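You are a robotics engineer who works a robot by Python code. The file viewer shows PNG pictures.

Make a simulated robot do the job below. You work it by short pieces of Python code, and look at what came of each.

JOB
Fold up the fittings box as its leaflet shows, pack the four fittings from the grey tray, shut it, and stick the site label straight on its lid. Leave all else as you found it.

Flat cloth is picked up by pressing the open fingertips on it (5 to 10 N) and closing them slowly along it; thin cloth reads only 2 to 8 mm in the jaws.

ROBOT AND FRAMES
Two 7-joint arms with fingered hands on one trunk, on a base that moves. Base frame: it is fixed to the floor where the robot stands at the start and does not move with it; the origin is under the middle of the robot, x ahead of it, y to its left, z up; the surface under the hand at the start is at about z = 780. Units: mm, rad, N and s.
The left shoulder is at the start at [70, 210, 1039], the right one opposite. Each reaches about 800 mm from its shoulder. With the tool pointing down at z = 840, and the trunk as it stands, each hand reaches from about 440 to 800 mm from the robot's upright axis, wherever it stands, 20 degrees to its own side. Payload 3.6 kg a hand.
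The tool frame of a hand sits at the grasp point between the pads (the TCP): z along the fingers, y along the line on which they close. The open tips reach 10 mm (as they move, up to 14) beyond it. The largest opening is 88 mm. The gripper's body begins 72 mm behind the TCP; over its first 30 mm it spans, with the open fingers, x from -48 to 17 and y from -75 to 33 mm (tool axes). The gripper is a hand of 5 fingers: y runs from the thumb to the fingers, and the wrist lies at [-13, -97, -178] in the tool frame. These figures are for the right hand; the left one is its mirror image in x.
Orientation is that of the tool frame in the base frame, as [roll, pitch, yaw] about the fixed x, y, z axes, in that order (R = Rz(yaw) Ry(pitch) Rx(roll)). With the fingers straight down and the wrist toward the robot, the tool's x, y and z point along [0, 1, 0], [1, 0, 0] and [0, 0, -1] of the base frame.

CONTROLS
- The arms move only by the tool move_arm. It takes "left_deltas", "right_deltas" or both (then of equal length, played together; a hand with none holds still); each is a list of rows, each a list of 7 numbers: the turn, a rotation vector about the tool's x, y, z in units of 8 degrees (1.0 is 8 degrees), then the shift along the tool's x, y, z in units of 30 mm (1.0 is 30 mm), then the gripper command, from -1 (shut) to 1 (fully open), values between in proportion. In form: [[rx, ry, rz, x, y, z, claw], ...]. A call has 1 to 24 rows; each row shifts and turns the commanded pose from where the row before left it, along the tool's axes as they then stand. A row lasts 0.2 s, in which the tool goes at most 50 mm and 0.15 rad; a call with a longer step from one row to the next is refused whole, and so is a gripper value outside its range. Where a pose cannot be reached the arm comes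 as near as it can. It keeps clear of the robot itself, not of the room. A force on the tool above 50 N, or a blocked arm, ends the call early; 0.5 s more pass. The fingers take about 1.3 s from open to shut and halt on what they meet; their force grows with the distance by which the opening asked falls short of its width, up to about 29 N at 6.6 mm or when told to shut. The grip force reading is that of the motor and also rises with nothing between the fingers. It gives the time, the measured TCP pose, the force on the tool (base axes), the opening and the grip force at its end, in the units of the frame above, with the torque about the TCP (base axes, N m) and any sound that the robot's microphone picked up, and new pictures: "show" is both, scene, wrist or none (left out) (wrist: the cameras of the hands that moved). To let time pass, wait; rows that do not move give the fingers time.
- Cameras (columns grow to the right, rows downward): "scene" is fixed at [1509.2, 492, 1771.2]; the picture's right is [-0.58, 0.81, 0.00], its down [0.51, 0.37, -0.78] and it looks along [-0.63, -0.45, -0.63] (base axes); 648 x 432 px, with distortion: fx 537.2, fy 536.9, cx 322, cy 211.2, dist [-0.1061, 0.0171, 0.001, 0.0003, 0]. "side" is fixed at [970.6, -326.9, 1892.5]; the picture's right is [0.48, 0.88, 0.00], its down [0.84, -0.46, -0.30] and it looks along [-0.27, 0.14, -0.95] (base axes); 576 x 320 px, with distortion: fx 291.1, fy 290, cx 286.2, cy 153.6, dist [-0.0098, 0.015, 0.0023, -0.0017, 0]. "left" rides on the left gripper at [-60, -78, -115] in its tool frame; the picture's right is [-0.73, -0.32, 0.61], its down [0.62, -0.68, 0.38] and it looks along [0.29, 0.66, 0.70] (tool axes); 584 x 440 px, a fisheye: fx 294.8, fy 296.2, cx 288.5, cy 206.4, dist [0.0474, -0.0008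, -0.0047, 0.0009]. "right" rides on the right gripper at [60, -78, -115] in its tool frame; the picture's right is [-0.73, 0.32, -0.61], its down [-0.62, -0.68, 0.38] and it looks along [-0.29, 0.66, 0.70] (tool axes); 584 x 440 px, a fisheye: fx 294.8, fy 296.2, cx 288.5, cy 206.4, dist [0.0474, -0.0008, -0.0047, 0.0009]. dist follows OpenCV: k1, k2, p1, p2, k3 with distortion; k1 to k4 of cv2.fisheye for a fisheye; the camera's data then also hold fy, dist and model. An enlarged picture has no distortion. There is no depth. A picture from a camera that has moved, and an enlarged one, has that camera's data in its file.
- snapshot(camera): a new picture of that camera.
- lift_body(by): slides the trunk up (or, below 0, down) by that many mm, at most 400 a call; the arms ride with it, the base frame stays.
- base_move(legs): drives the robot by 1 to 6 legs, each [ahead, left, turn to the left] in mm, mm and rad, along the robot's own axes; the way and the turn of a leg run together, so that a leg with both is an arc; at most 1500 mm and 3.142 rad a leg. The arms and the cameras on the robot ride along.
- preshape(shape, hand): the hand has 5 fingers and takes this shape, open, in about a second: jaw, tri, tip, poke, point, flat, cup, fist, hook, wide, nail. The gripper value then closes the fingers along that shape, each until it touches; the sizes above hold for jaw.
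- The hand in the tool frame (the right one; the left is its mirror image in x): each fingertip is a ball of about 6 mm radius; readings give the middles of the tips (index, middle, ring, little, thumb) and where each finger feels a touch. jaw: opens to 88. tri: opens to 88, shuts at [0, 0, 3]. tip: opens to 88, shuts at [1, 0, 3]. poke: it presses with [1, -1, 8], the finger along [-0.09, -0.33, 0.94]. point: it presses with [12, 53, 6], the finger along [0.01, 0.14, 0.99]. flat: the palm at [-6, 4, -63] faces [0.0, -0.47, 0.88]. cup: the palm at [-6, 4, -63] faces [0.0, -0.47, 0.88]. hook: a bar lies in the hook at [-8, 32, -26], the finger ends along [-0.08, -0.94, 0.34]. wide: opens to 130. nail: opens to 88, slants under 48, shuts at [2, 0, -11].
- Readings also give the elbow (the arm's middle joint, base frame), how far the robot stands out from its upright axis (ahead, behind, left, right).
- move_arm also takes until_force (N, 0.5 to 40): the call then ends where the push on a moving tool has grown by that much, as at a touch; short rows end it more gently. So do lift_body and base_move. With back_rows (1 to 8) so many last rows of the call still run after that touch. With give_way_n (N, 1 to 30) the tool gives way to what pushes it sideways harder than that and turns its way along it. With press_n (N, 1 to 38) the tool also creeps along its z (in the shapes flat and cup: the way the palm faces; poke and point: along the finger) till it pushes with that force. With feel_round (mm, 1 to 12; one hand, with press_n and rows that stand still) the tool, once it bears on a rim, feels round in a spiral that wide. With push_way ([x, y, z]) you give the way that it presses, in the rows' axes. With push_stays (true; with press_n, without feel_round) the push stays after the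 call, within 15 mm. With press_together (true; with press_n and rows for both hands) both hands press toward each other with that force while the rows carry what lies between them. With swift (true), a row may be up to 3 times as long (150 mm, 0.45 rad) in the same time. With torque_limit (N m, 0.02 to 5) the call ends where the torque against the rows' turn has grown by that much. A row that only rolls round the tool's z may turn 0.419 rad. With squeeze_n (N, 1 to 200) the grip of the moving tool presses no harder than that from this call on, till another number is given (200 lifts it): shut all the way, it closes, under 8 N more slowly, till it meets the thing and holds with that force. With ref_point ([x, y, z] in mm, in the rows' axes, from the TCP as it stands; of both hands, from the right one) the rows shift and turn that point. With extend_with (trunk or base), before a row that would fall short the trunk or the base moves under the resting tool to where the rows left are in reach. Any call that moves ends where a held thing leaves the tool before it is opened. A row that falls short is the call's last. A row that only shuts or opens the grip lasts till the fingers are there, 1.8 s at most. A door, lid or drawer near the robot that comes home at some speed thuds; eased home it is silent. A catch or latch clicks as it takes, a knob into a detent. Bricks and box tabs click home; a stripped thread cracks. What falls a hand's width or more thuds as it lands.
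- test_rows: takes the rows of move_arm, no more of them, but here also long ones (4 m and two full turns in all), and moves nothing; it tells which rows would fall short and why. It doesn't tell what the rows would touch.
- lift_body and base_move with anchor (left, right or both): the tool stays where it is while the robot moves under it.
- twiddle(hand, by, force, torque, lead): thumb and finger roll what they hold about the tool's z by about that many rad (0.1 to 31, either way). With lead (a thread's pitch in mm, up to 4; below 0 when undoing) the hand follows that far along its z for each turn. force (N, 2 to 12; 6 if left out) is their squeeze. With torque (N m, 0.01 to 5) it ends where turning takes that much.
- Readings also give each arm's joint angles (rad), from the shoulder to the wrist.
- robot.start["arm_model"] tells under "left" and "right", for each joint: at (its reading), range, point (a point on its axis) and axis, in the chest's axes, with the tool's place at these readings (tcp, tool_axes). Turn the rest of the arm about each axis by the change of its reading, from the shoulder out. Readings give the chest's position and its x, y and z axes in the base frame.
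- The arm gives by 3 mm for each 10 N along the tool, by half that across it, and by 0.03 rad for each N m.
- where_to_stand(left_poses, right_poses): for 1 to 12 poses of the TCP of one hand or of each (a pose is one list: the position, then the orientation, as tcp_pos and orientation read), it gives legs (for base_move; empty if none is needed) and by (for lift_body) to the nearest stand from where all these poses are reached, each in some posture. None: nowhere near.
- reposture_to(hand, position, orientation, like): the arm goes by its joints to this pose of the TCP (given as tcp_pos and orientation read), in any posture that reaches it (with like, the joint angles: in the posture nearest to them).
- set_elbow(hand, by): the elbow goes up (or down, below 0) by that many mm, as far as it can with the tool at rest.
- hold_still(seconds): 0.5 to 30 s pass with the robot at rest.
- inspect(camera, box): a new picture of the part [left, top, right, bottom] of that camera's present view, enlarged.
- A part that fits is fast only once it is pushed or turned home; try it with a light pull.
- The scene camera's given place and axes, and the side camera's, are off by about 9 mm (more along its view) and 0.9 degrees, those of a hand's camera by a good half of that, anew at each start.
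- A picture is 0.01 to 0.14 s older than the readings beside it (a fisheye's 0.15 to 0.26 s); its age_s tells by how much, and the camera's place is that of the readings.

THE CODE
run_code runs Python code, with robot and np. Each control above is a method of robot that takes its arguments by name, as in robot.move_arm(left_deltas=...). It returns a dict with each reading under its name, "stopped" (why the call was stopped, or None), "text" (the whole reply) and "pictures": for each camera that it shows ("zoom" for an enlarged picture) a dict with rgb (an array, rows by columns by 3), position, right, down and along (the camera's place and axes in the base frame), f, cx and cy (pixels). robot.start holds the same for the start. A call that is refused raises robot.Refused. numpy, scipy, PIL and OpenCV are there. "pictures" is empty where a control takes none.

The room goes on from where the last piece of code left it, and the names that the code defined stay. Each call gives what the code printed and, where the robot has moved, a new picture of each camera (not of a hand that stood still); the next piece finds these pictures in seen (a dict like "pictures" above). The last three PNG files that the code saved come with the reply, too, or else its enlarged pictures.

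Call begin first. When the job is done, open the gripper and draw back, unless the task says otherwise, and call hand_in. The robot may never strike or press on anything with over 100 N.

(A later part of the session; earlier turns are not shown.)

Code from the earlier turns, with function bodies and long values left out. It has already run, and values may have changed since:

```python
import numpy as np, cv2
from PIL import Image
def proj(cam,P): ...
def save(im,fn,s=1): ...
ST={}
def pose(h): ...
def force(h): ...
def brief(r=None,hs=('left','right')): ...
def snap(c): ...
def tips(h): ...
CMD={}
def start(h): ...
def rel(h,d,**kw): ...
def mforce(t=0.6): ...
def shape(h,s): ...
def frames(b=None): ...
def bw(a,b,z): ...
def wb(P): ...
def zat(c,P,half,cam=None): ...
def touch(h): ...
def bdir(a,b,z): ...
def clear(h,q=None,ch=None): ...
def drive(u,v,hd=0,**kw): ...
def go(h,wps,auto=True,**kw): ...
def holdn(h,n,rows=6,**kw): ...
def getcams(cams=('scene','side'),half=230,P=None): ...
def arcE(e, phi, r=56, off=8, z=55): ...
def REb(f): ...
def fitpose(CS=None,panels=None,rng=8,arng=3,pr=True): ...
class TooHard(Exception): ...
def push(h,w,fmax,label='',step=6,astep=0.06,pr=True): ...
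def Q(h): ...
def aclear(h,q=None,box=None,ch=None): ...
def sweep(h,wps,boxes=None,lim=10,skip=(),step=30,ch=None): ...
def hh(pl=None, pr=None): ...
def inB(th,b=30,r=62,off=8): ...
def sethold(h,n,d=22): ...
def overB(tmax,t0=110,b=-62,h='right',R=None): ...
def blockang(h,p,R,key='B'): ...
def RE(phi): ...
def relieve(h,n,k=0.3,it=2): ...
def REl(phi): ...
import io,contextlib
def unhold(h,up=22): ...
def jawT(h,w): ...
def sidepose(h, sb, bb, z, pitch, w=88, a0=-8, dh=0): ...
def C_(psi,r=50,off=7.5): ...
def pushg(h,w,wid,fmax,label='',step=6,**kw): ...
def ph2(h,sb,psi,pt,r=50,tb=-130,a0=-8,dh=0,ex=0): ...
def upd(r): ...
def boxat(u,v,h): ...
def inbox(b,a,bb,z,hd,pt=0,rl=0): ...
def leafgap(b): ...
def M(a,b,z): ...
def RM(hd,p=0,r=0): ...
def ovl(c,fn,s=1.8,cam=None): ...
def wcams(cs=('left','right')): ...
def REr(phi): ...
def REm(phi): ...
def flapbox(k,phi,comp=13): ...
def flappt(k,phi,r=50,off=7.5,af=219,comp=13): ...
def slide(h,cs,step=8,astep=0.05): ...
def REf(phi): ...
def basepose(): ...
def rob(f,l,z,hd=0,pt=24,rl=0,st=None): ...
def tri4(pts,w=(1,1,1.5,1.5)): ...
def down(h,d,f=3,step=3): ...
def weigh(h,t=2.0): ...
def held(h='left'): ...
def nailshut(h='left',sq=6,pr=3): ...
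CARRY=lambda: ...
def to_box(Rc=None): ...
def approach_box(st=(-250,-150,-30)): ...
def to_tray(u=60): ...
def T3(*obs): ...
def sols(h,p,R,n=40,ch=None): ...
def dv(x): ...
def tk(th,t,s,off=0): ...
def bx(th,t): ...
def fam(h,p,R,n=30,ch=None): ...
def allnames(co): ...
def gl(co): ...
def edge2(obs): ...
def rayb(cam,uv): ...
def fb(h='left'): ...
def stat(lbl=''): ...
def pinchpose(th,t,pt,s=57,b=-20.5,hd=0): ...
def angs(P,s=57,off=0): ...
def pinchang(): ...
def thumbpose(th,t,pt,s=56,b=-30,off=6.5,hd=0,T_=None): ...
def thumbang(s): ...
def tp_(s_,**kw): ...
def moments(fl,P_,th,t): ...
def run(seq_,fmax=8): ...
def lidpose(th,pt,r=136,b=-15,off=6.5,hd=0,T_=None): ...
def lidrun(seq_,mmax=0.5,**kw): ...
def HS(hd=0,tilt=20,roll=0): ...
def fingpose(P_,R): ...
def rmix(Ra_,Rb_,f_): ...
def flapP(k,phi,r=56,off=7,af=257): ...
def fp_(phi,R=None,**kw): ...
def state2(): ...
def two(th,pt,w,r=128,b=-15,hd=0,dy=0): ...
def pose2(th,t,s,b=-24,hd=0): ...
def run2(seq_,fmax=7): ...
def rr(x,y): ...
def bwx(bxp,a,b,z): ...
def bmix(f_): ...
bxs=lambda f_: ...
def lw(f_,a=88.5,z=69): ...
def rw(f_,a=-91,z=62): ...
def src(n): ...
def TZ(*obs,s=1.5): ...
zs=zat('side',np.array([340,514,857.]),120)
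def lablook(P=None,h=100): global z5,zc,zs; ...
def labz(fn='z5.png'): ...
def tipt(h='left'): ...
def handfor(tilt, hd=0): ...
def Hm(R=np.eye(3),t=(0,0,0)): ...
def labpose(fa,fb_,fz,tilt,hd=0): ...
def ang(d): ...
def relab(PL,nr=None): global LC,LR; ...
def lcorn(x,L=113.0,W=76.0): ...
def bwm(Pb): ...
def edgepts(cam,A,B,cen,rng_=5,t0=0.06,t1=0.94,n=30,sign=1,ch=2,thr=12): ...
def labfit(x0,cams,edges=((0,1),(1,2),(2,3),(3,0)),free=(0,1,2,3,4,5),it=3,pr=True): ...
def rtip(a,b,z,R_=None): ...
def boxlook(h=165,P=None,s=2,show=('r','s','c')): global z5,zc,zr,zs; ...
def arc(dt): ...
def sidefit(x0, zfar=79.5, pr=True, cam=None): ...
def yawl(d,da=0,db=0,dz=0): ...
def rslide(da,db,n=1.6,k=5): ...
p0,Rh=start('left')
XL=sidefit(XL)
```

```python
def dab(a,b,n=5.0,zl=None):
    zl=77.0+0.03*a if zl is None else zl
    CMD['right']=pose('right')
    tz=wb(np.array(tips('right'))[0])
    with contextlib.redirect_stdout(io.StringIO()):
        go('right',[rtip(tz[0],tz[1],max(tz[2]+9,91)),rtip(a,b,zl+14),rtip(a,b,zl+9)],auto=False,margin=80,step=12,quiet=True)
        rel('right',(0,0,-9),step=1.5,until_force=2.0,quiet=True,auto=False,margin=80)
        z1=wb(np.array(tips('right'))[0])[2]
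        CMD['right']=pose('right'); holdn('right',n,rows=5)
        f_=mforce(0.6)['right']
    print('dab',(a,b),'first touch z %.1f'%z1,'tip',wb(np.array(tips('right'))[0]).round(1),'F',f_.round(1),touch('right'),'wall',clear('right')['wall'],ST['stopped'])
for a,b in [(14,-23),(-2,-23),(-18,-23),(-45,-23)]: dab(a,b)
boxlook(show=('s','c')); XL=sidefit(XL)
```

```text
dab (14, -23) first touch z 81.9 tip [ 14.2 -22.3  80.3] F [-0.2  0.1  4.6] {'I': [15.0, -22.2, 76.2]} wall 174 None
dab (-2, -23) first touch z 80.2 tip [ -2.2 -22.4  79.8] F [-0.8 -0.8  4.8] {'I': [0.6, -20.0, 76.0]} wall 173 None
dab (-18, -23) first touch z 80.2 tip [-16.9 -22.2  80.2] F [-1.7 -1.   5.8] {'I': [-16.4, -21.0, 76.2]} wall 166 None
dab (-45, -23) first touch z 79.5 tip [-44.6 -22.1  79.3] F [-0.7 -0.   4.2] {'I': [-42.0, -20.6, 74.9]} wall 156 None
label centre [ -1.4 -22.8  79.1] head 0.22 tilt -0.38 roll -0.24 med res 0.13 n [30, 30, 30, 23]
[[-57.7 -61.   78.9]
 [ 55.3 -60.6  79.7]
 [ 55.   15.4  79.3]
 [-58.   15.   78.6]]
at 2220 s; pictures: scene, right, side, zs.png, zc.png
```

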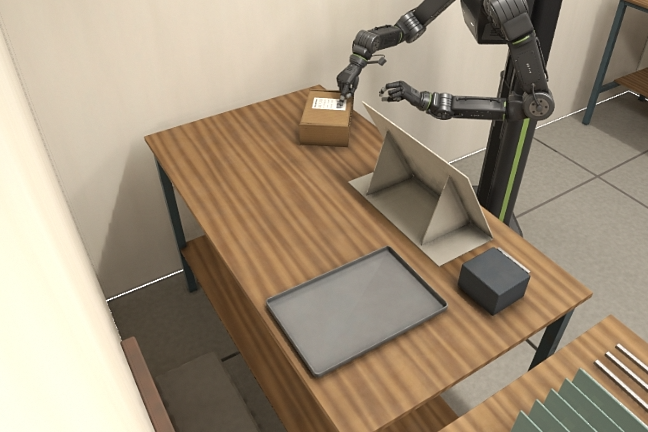

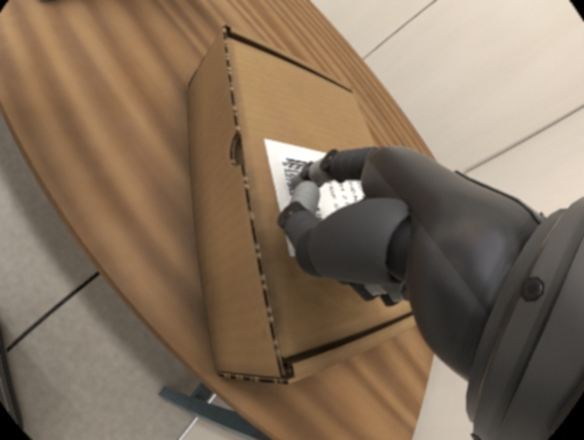

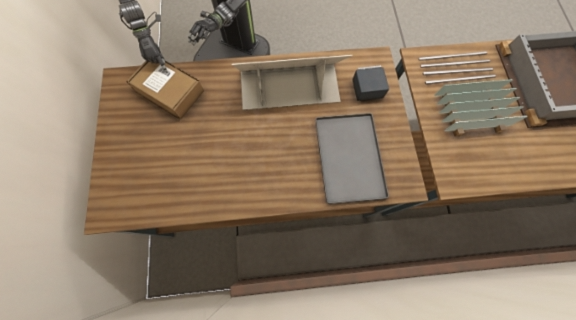

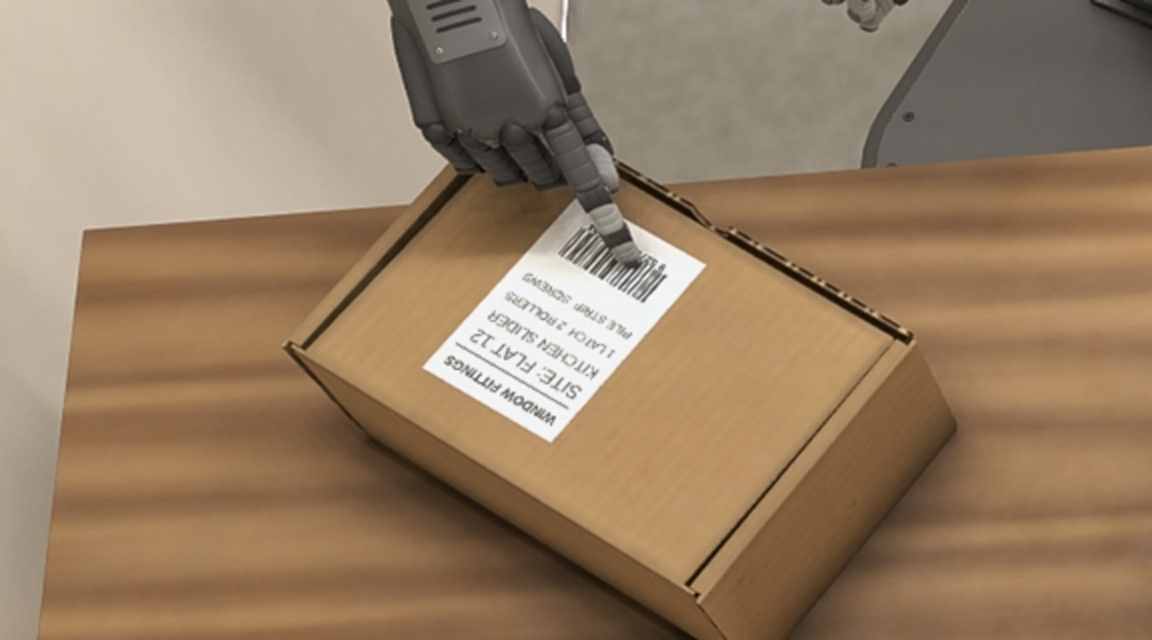

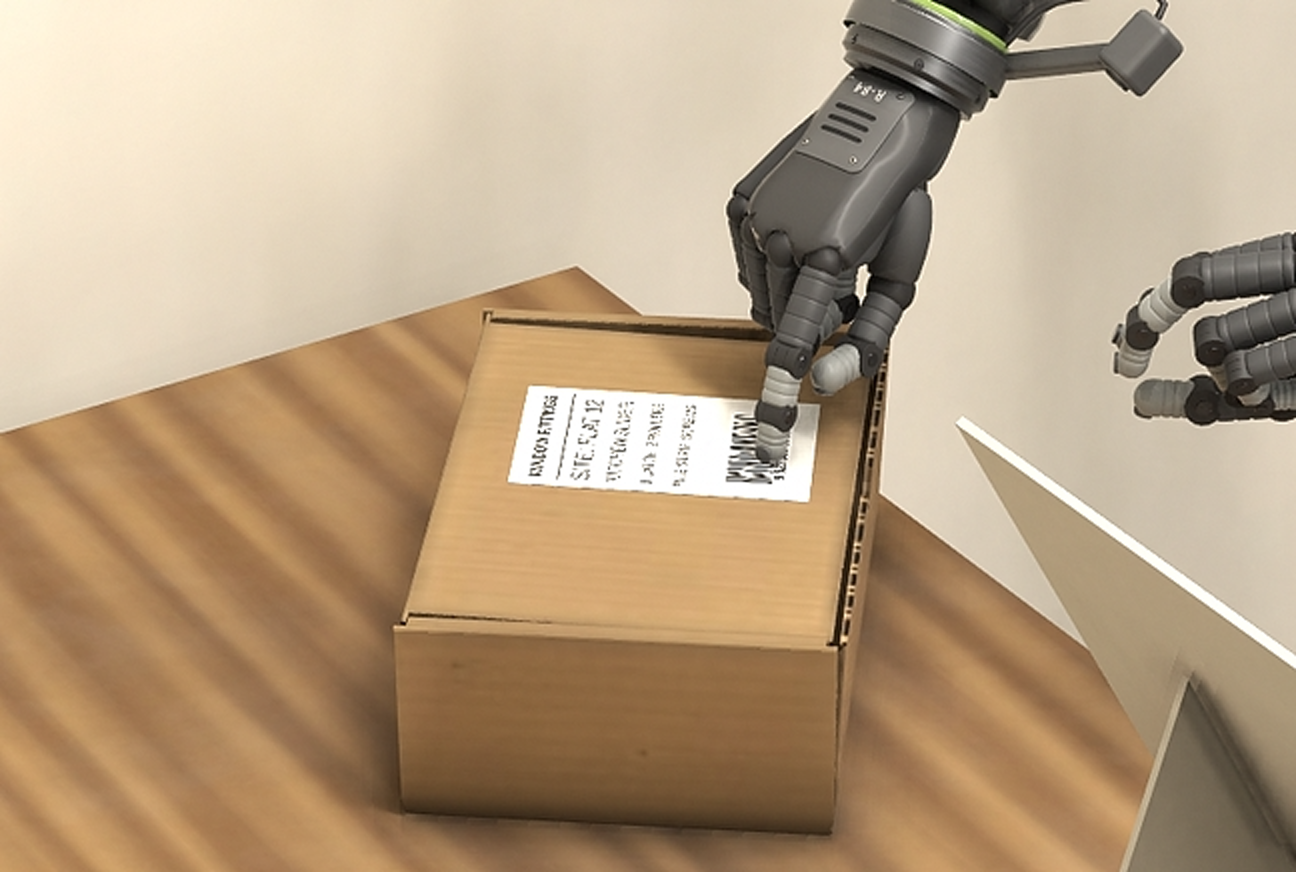

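```python
for a,b in [(-47,-50),(-17,-50),(14,-50),(44,-50),(44,4),(14,4),(-17,4),(-47,4)]: dab(a,b)
dab(-1,-23,8.0)
boxlook(show=('s','c')); XL=sidefit(XL)
```

```text
dab (-47, -50) first touch z 79.1 tip [-46.1 -49.2  79.2] F [-0.1 -0.5  4.3] {'I': [-44.6, -48.6, 74.4]} wall 140 None
dab (-17, -50) first touch z 80.6 tip [-18.  -49.3  79.3] F [-0.9 -0.3  4.7] {'I': [-17.3, -47.3, 75.1]} wall 141 None
dab (14, -50) first touch z 82.2 tip [ 14.  -47.7  80.1] F [-0.3 -0.8  5.7] {'I': [16.2, -46.8, 76.5]} wall 144 None
dab (44, -50) first touch z 82.8 tip [ 44.  -52.1  81.9] F [-0.3 -0.4  4.2] {'I': [46.1, -49.4, 77.0]} wall 148 None
dab (44, 4) first touch z 81.8 tip [43.3  3.1 81.3] F [-1.1  0.1  4.8] {'I': [46.0, 5.6, 77.8]} wall 187 None
dab (14, 4) first touch z 82.1 tip [13.8  6.2 81.3] F [-0.8 -0.3  4. ] {'I': [16.4, 8.3, 76.2]} wall 181 None
dab (-17, 4) first touch z 79.8 tip [-17.2   3.7  80.6] F [-1.1  0.2  4.3] {'I': [-14.5, 4.6, 77.3]} wall 175 None
dab (-47, 4) first touch z 78.3 tip [-45.9   5.2  78.6] F [ 0.  -0.6  5.5] {'I': [-42.6, 7.7, 75.5]} wall 178 None
dab (-1, -23) first touch z 80.4 tip [  0.1 -22.9  79.5] F [-1.1 -0.6  6.7] {'I': [2.0, -21.0, 75.9]} wall 162 None
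label centre [ -1.2 -22.8  79.1] head 0.49 tilt -0.43 roll -0.33 med res 0.15 n [22, 30, 30, 30]
[[-57.4 -61.3  78.9]
 [ 55.6 -60.3  79.7]
 [ 54.9  15.7  79.3]
 [-58.1  14.7  78.4]]
at 2267 s; pictures: scene, right, side, zs.png, zc.png
```

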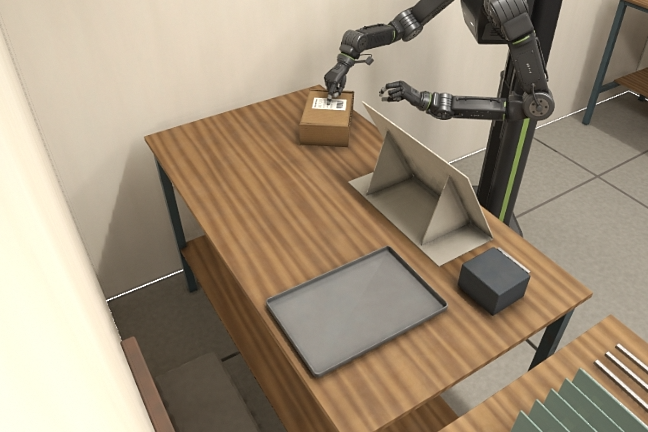

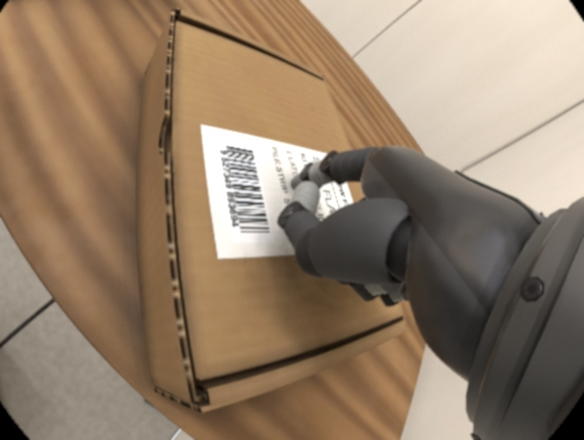

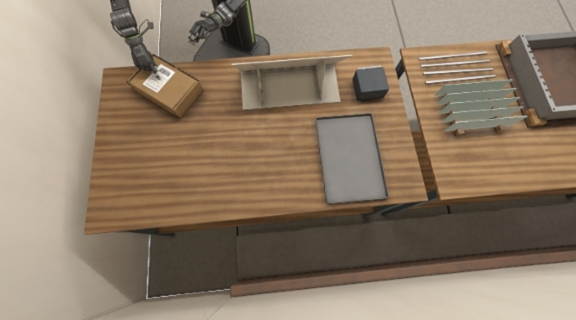

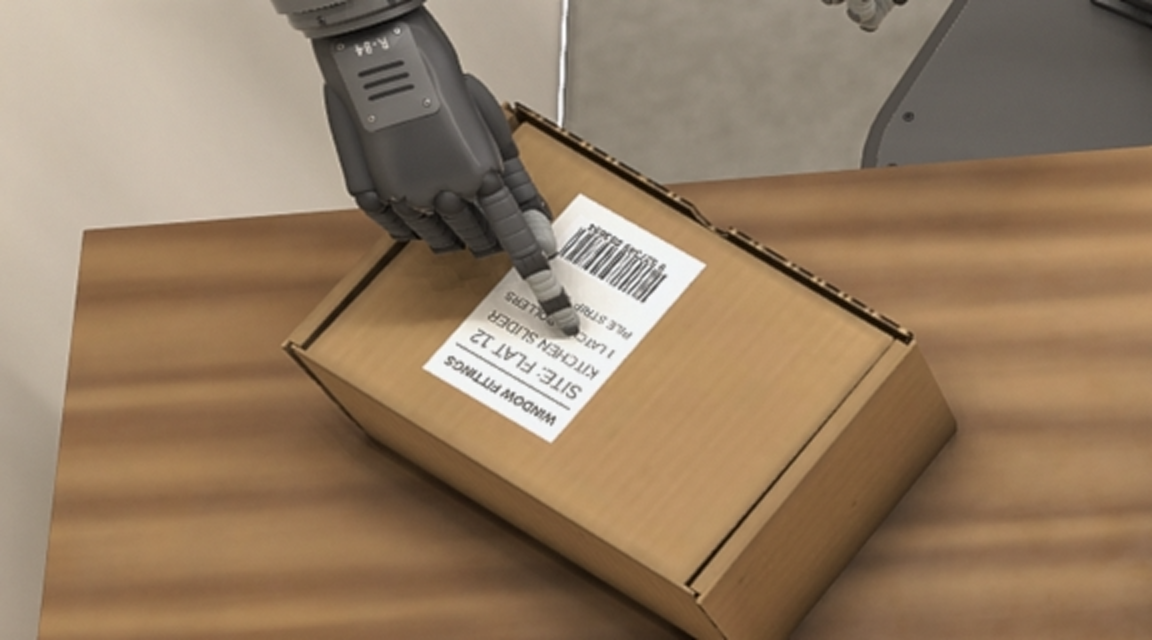

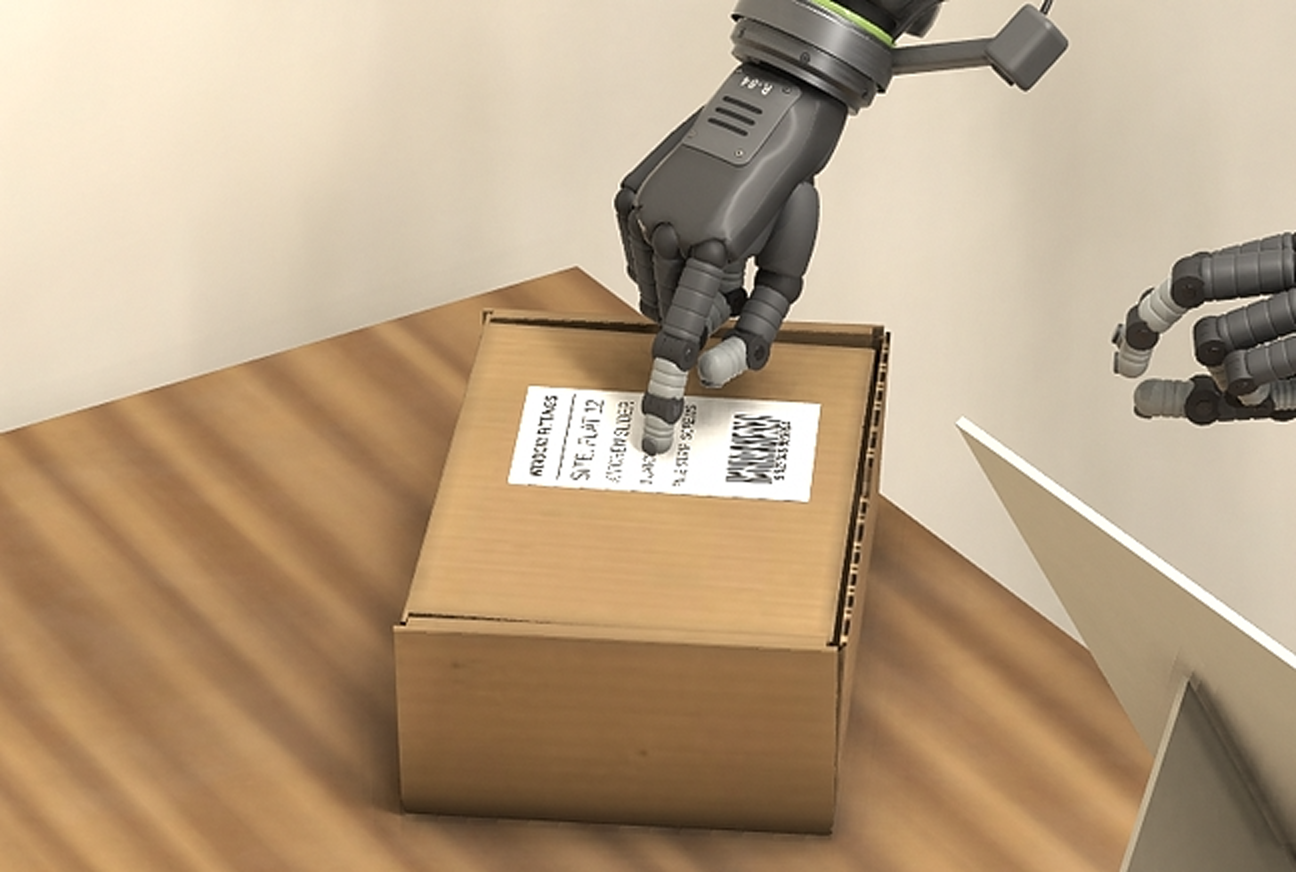

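```python
CMD['right']=pose('right')
with contextlib.redirect_stdout(io.StringIO()):
    holdn('right',2.5,rows=5)
stat('light')
rslide(10,0,n=2.5,k=8)
stat('rub'); print(bdir(1,0,0)@force('right'))
boxlook(show=('s',)); XL=sidefit(XL)
```

```text
light L [ 0.3 -0.4  0.4] R [0.3 0.7 3. ] w 9.3 gf 0.0 {} tipsI/T [-177.7   25.6  156.9] [-186.7   30.9  135.3] Rtip [ -1.4 -23.8  80.9] [-0.54, 0.26, -0.18, 2.06, 0.69, 0.43, -0.47]
right [ 273.63 -390.51  860.5 ] hpr [14.79  1.81  0.06] F [-1.78  1.08  2.2 ] w 80.9 gf 0.1 elb [-111. -485. 1019.]
rub L [-0.1 -0.1  0.3] R [-1.1 -0.   1.9] w 9.3 gf 0.0 {} tipsI/T [-177.7   25.5  156.9] [-186.7   30.8  135.3] Rtip [ 12.1 -23.9  80.5] [-0.54, 0.26, -0.18, 2.06, 0.69, 0.43, -0.47]
-1.4179214464130903
label centre [ -1.2 -22.8  79.1] head 0.47 tilt -0.42 roll -0.23 med res 0.16 n [22, 30, 30, 30]
[[-57.4 -61.3  78.8]
 [ 55.6 -60.3  79.7]
 [ 54.9  15.7  79.3]
 [-58.1  14.7  78.5]]
at 2272 s; pictures: scene, right, side, zs.png
```

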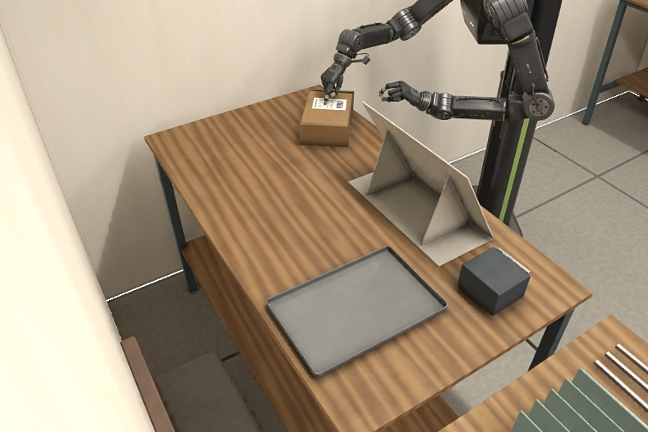

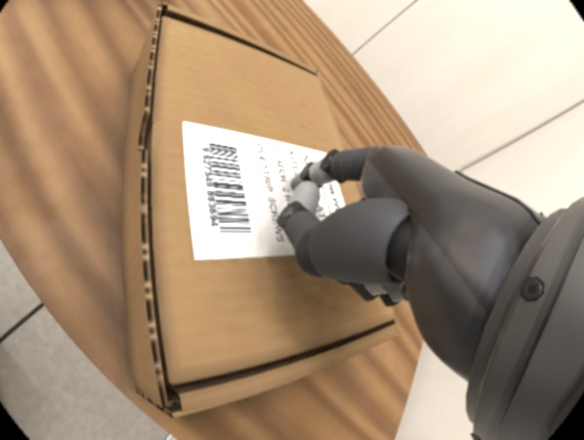

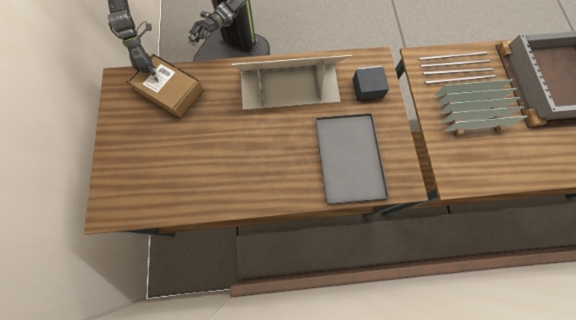

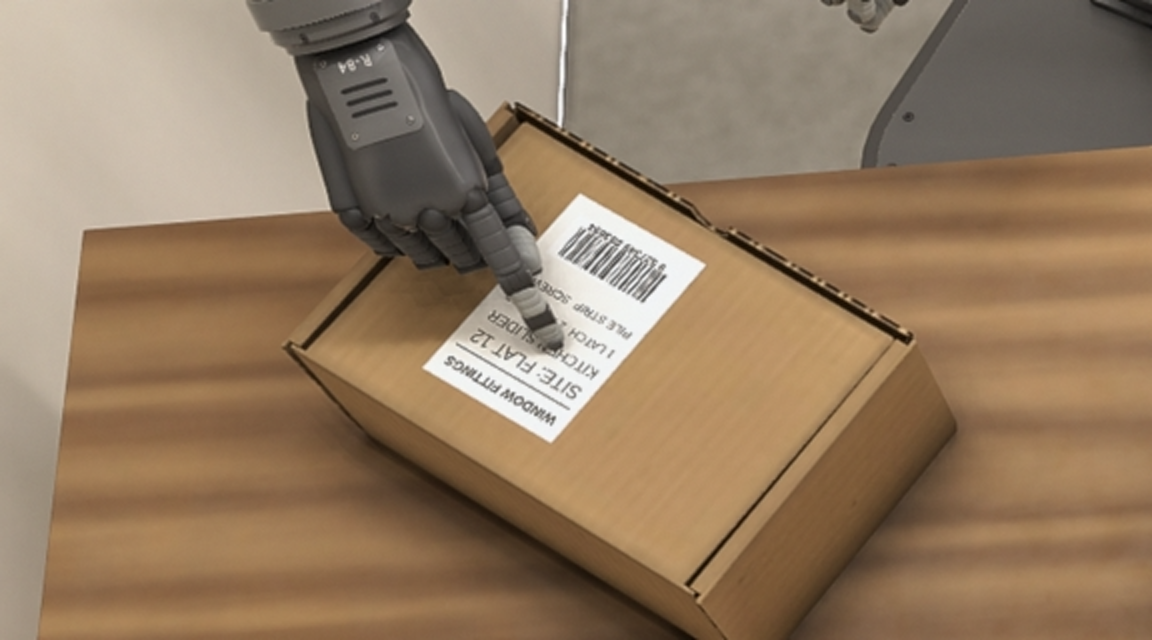

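```python
for b in (-48,-23,2):
    dab(-48,b,2.2)
    with contextlib.redirect_stdout(io.StringIO()):
        rslide(94,0,n=2.2,k=22)
    print('   end',wb(np.array(tips('right'))[0]).round(1),force('right').round(1),ST['stopped'])
CMD['right']=pose('right')
tz=wb(np.array(tips('right'))[0])
r=go('right',[rtip(tz[0],tz[1],105),rtip(20,-60,170)],auto=False,margin=80,step=15)
boxlook(show=('r','s','c')); XL=sidefit(XL)
```

```text
dab (-48, -48) first touch z 79.9 tip [-52.  -45.7  79.8] F [1.1 0.3 2.1] {'I': [-50.9, -46.4, 75.9]} wall 147 None
   end [ 41.9 -50.2  82.1] [-1.6  1.1  2.8] None
dab (-48, -23) first touch z 78.4 tip [-45.5 -21.9  78.2] F [0.3 0.3 1.9] {'I': [-45.3, -22.3, 74.1]} wall 156 None
   end [ 46.  -23.3  81.7] [-1.   0.9  2.7] None
dab (-48, 2) first touch z 79.4 tip [-46.3   3.3  80.3] F [-0.3 -0.4  2.1] {'I': [-46.5, 3.5, 75.6]} wall 174 None
   end [47.1  4.9 82.6] [-1.5  0.5  2.4] None
right [ 258.93 -423.56  950.1 ] hpr [14.33  1.87  0.  ] F [ 0.52  1.32 -0.2 ] w 81.0 gf 0.0 elb [-114. -545. 1062.]
label centre [ -1.2 -22.9  79. ] head 0.47 tilt -0.47 roll -0.21 med res 0.16 n [30, 30, 30, 30]
[[-57.4 -61.3  78.7]
 [ 55.6 -60.4  79.6]
 [ 55.   15.6  79.4]
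 [-58.   14.7  78.4]]
at 2308 s; pictures: scene, right, side, zr.png, zs.png, zc.png
```

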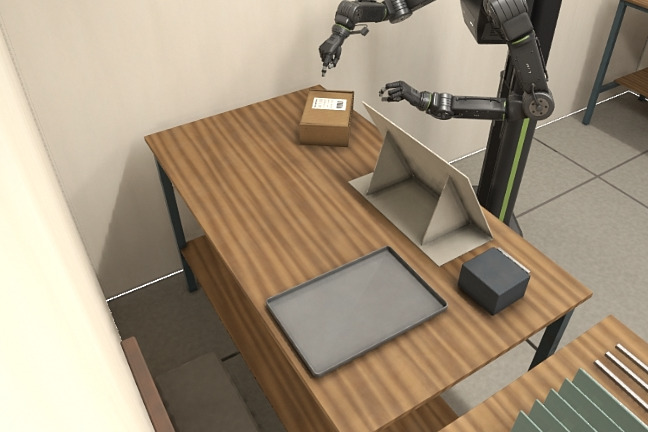

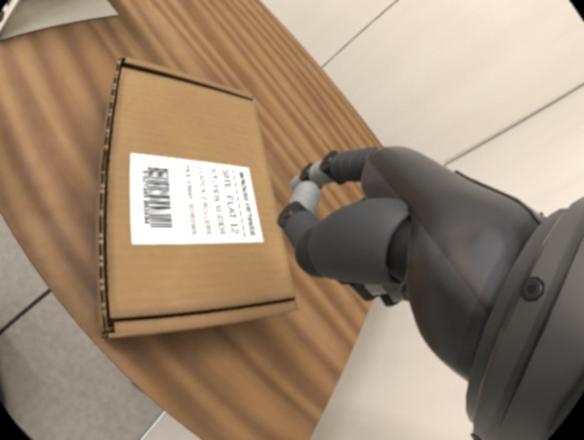

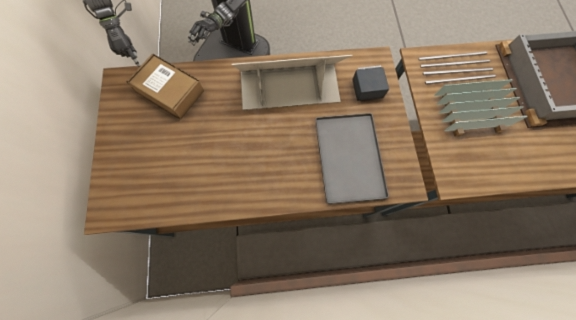

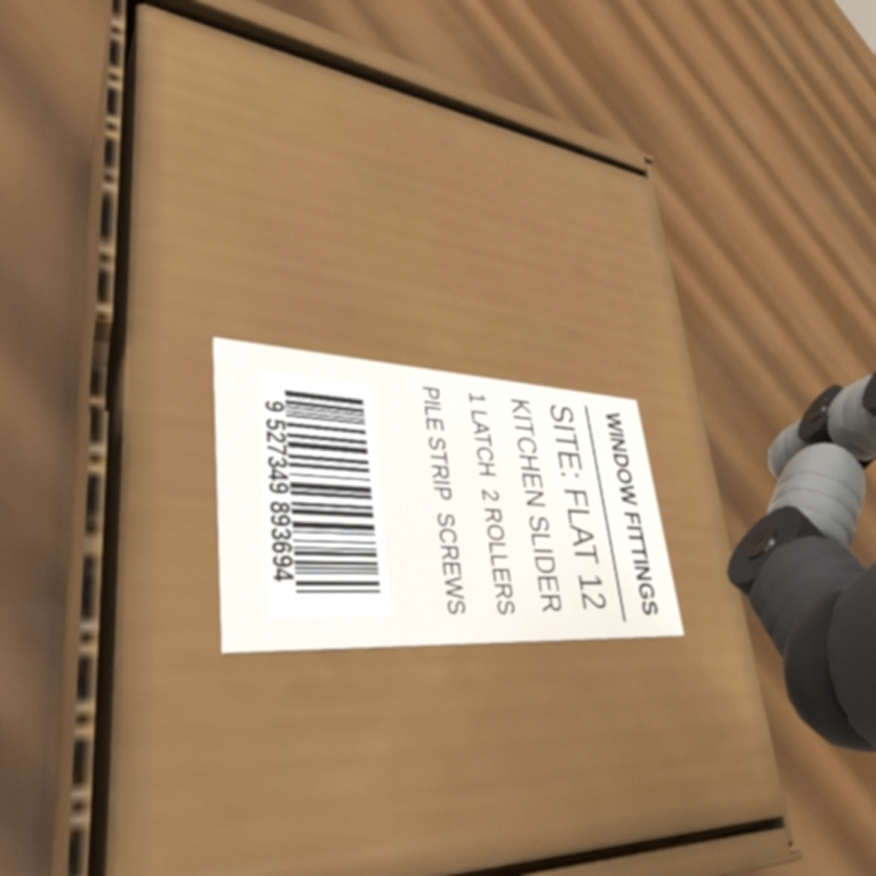

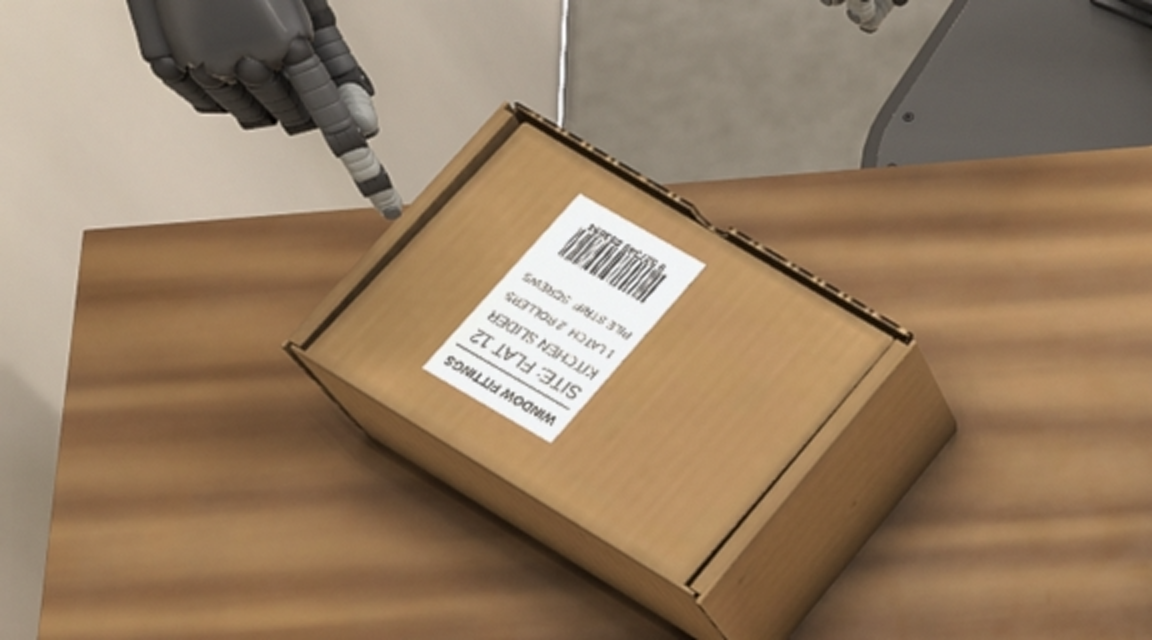

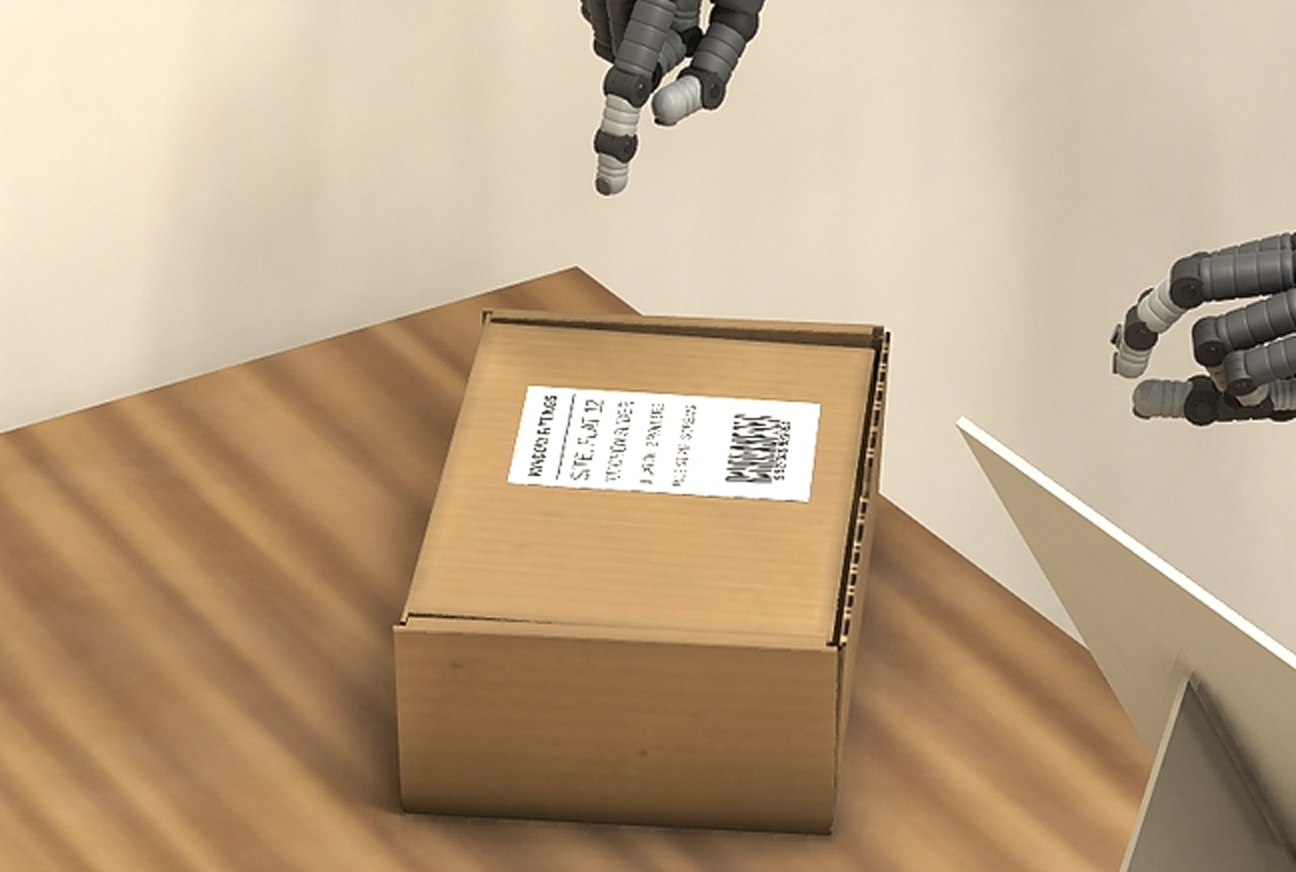

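```python
zr2=zat('right',bw(0,0,78),160)
def lidview(cam,s=3.2):
    A,B=np.meshgrid(np.arange(100,-100,-1/s),np.arange(145,-145,-1/s),indexing='ij')
    Z=76.3+0.03*A; M=frames()['bot']
    Pw=(np.stack([A.ravel(),B.ravel(),Z.ravel()],1)@M[:3,:3].T)+M[:3,3]
    uv=proj(cam,Pw).astype(np.float32)
    return cv2.remap(np.ascontiguousarray(cam['rgb']),uv[:,0].reshape(A.shape),uv[:,1].reshape(A.shape),cv2.INTER_CUBIC)
im1=lidview(zr2); im2=lidview(zs)
Image.fromarray(np.vstack([im1,im2])).save('lid.png')
def lineang(im,horiz,c0,t0,t1,sign,ch,w=14):
    g=cv2.GaussianBlur(im[:,:,ch].astype(float),(0,0),1.5); g=g if horiz else g.T
    T=np.arange(t0,t1,4); E=[]
    for t_ in T:
        col=g[c0-w:c0+w,t_]
        d=sign*np.gradient(col) if sign else -col
        E.append(c0-w+np.argmax(d))
    E=np.array(E,float); k=np.polyfit(T,E,1); ok=abs(E-np.polyval(k,T))<2.5; k=np.polyfit(T[ok],E[ok],1)
    return round(float(np.degrees(np.arctan(k[0]))*(-1 if horiz else 1)),2),int(ok.sum()),len(T)
for im in (im1,im2):
    m=(im.min(2)>200).astype(np.uint8); m=cv2.morphologyEx(m,cv2.MORPH_CLOSE,np.ones((15,15),np.uint8))
    cs_=cv2.findContours(m,cv2.RETR_EXTERNAL,cv2.CHAIN_APPROX_NONE)[0]
    c_=[c for c in cs_ if cv2.pointPolygonTest(c,(535,320),False)>0][0]
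    (x,y),(w_,h_),an=cv2.minAreaRect(c_); print('label centre a %.1f b %.1f'%(100-y/3.2,145-x/3.2),'size',round(w_/3.2,1),round(h_/3.2,1),'angle',round(an,2))
    x,y,w_,h_=cv2.boundingRect(c_)
    print(' label edges',lineang(im,True,y+2,x+15,x+w_-15,1,2),lineang(im,True,y+h_-2,x+15,x+w_-15,-1,2),lineang(im,False,x+2,y+15,y+h_-15,1,2),lineang(im,False,x+w_-2,y+15,y+h_-15,-1,2))
s0=robot.start['pictures']
Image.fromarray(np.vstack([np.hstack([s0['scene']['rgb'],snap('scene')['rgb']]),np.hstack([cv2.resize(s0['side']['rgb'],(648,360)),cv2.resize(snap('side')['rgb'],(648,360))])])).save('cmp.png')
```

```text
label centre a -3.2 b -25.0 size 115.8 77.5 angle 89.07
 label edges (1.02, 56, 56) (0.91, 56, 56) (0.95, 86, 86) (0.85, 86, 86)
label centre a -2.0 b -25.0 size 113.9 75.9 angle 88.86
 label edges (1.04, 55, 55) (1.05, 55, 55) (1.23, 85, 85) (1.16, 85, 85)
at 2308 s; pictures: lid.png, cmp.png
```

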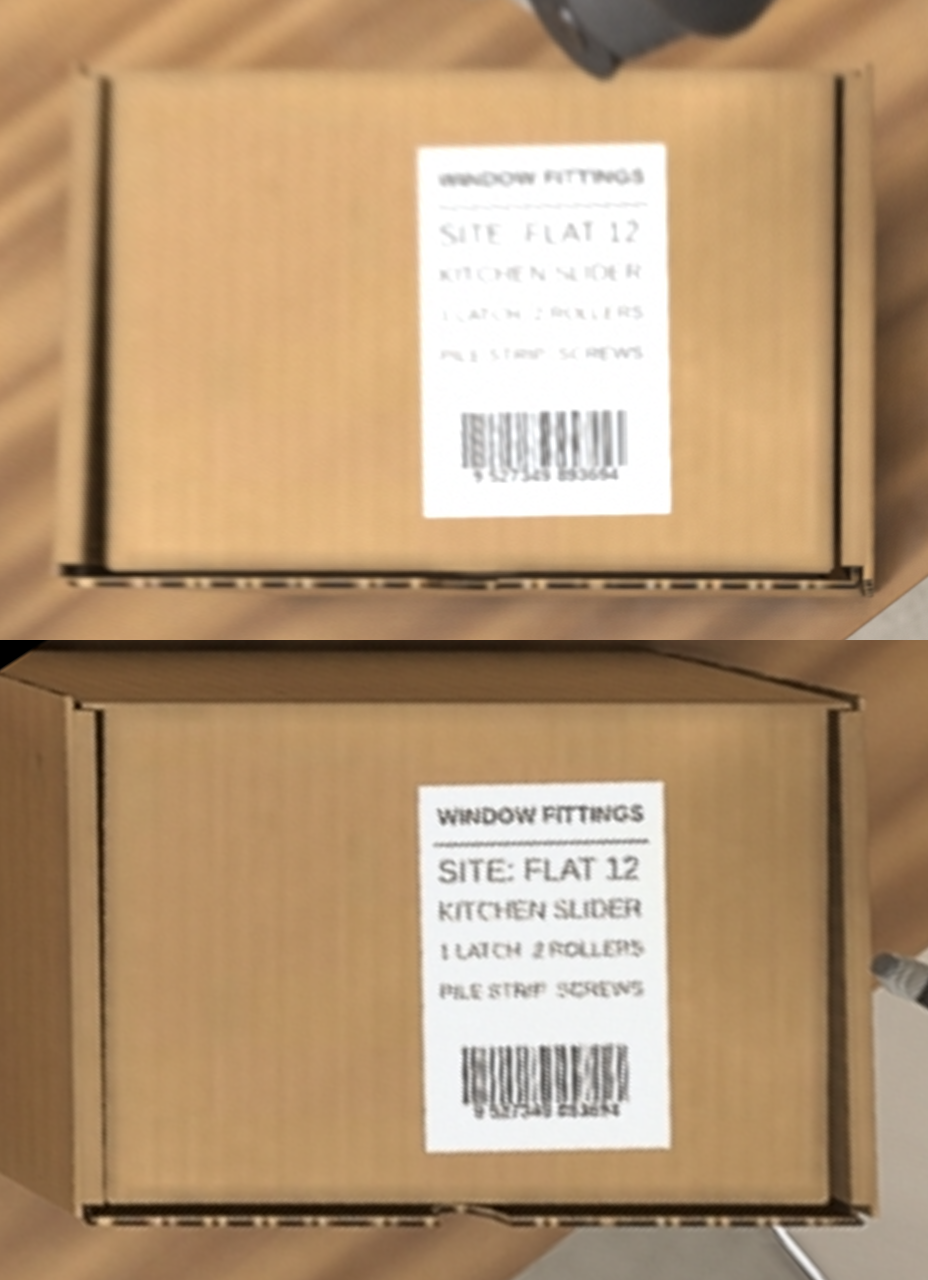

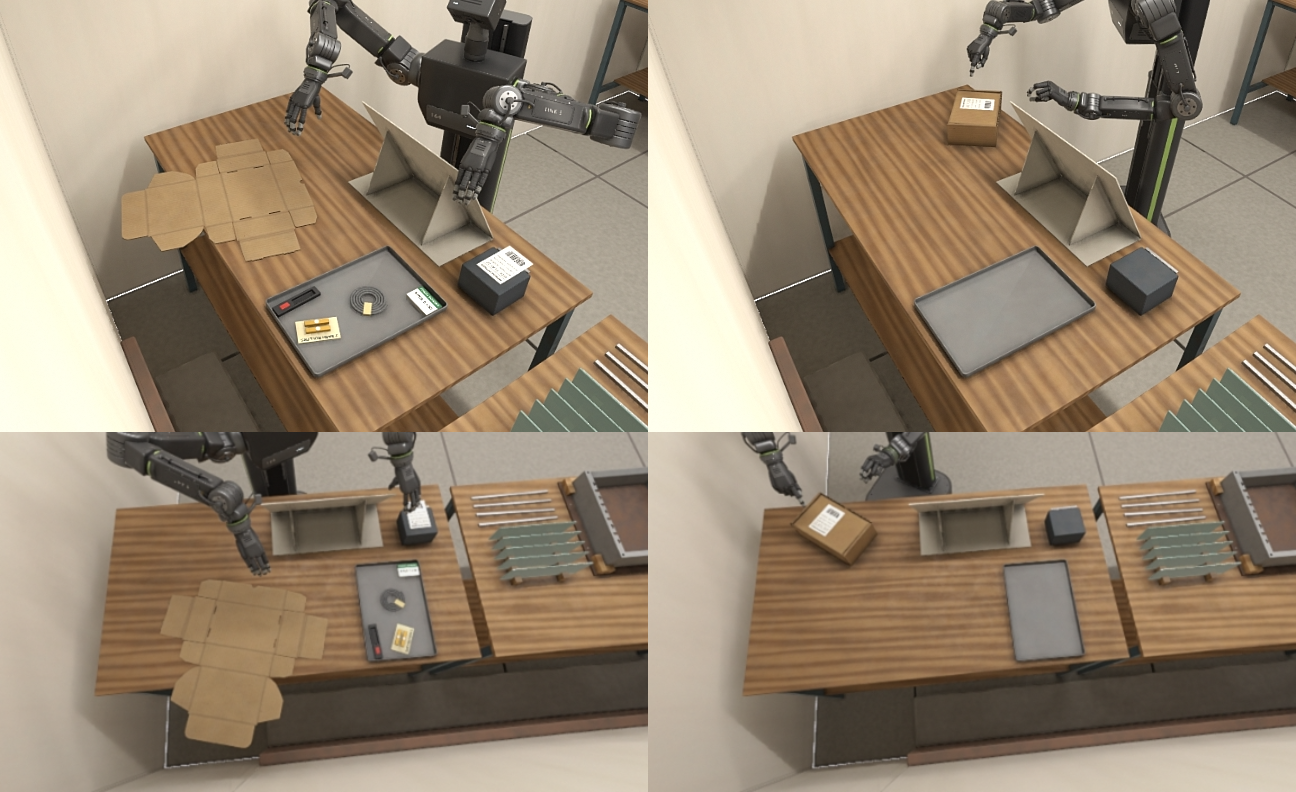

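```python
drive(-440,-110,-30.3)
shape('right','jaw'); shape('left','jaw')
brief()
upd(robot.hold_still(seconds=6))
zs=zat('side',bw(0,-10,85),165); zc=zat('scene',bw(0,-10,85),165)
save(zs['rgb'],'zs.png',2); save(zc['rgb'],'zc.png',2)
XL=sidefit(XL)
zl=zat('left',bw(-60,0,45),160); save(zl['rgb'],'zl.png',1.6)
print(clear('left'),clear('right'),ST.get('heard'))
```

```text
base T [-437.24 -107.98] hd -30.1 None {'leaf': 285, 'wall': 543, 'table': 264} {'leaf': 400, 'wall': 147, 'table': 297} 289
left [  15.43 -163.71  929.4 ] hpr [-18.87  67.79 -17.04] F [-0.22  0.01  0.8 ] w 81.9 gf 0.0 elb [-345.  165.  959.]
right [  74.54 -384.19  950.4 ] hpr [14.34  1.75 -0.17] F [ 0.71 -0.13  0.4 ] w 87.6 gf 0.2 elb [-295. -507. 1064.]
label centre [ -1.2 -22.9  79.1] head 0.46 tilt -0.45 roll -0.22 med res 0.15 n [30, 30, 30, 30]
[[-57.4 -61.3  78.8]
 [ 55.6 -60.4  79.6]
 [ 55.   15.6  79.4]
 [-58.   14.7  78.5]]
{'leaf': 287, 'wall': 543, 'table': 265} {'leaf': 401, 'wall': 147, 'table': 298} click, click
at 2317 s; pictures: scene, right, left, side, zs.png, zc.png, zl.png
```

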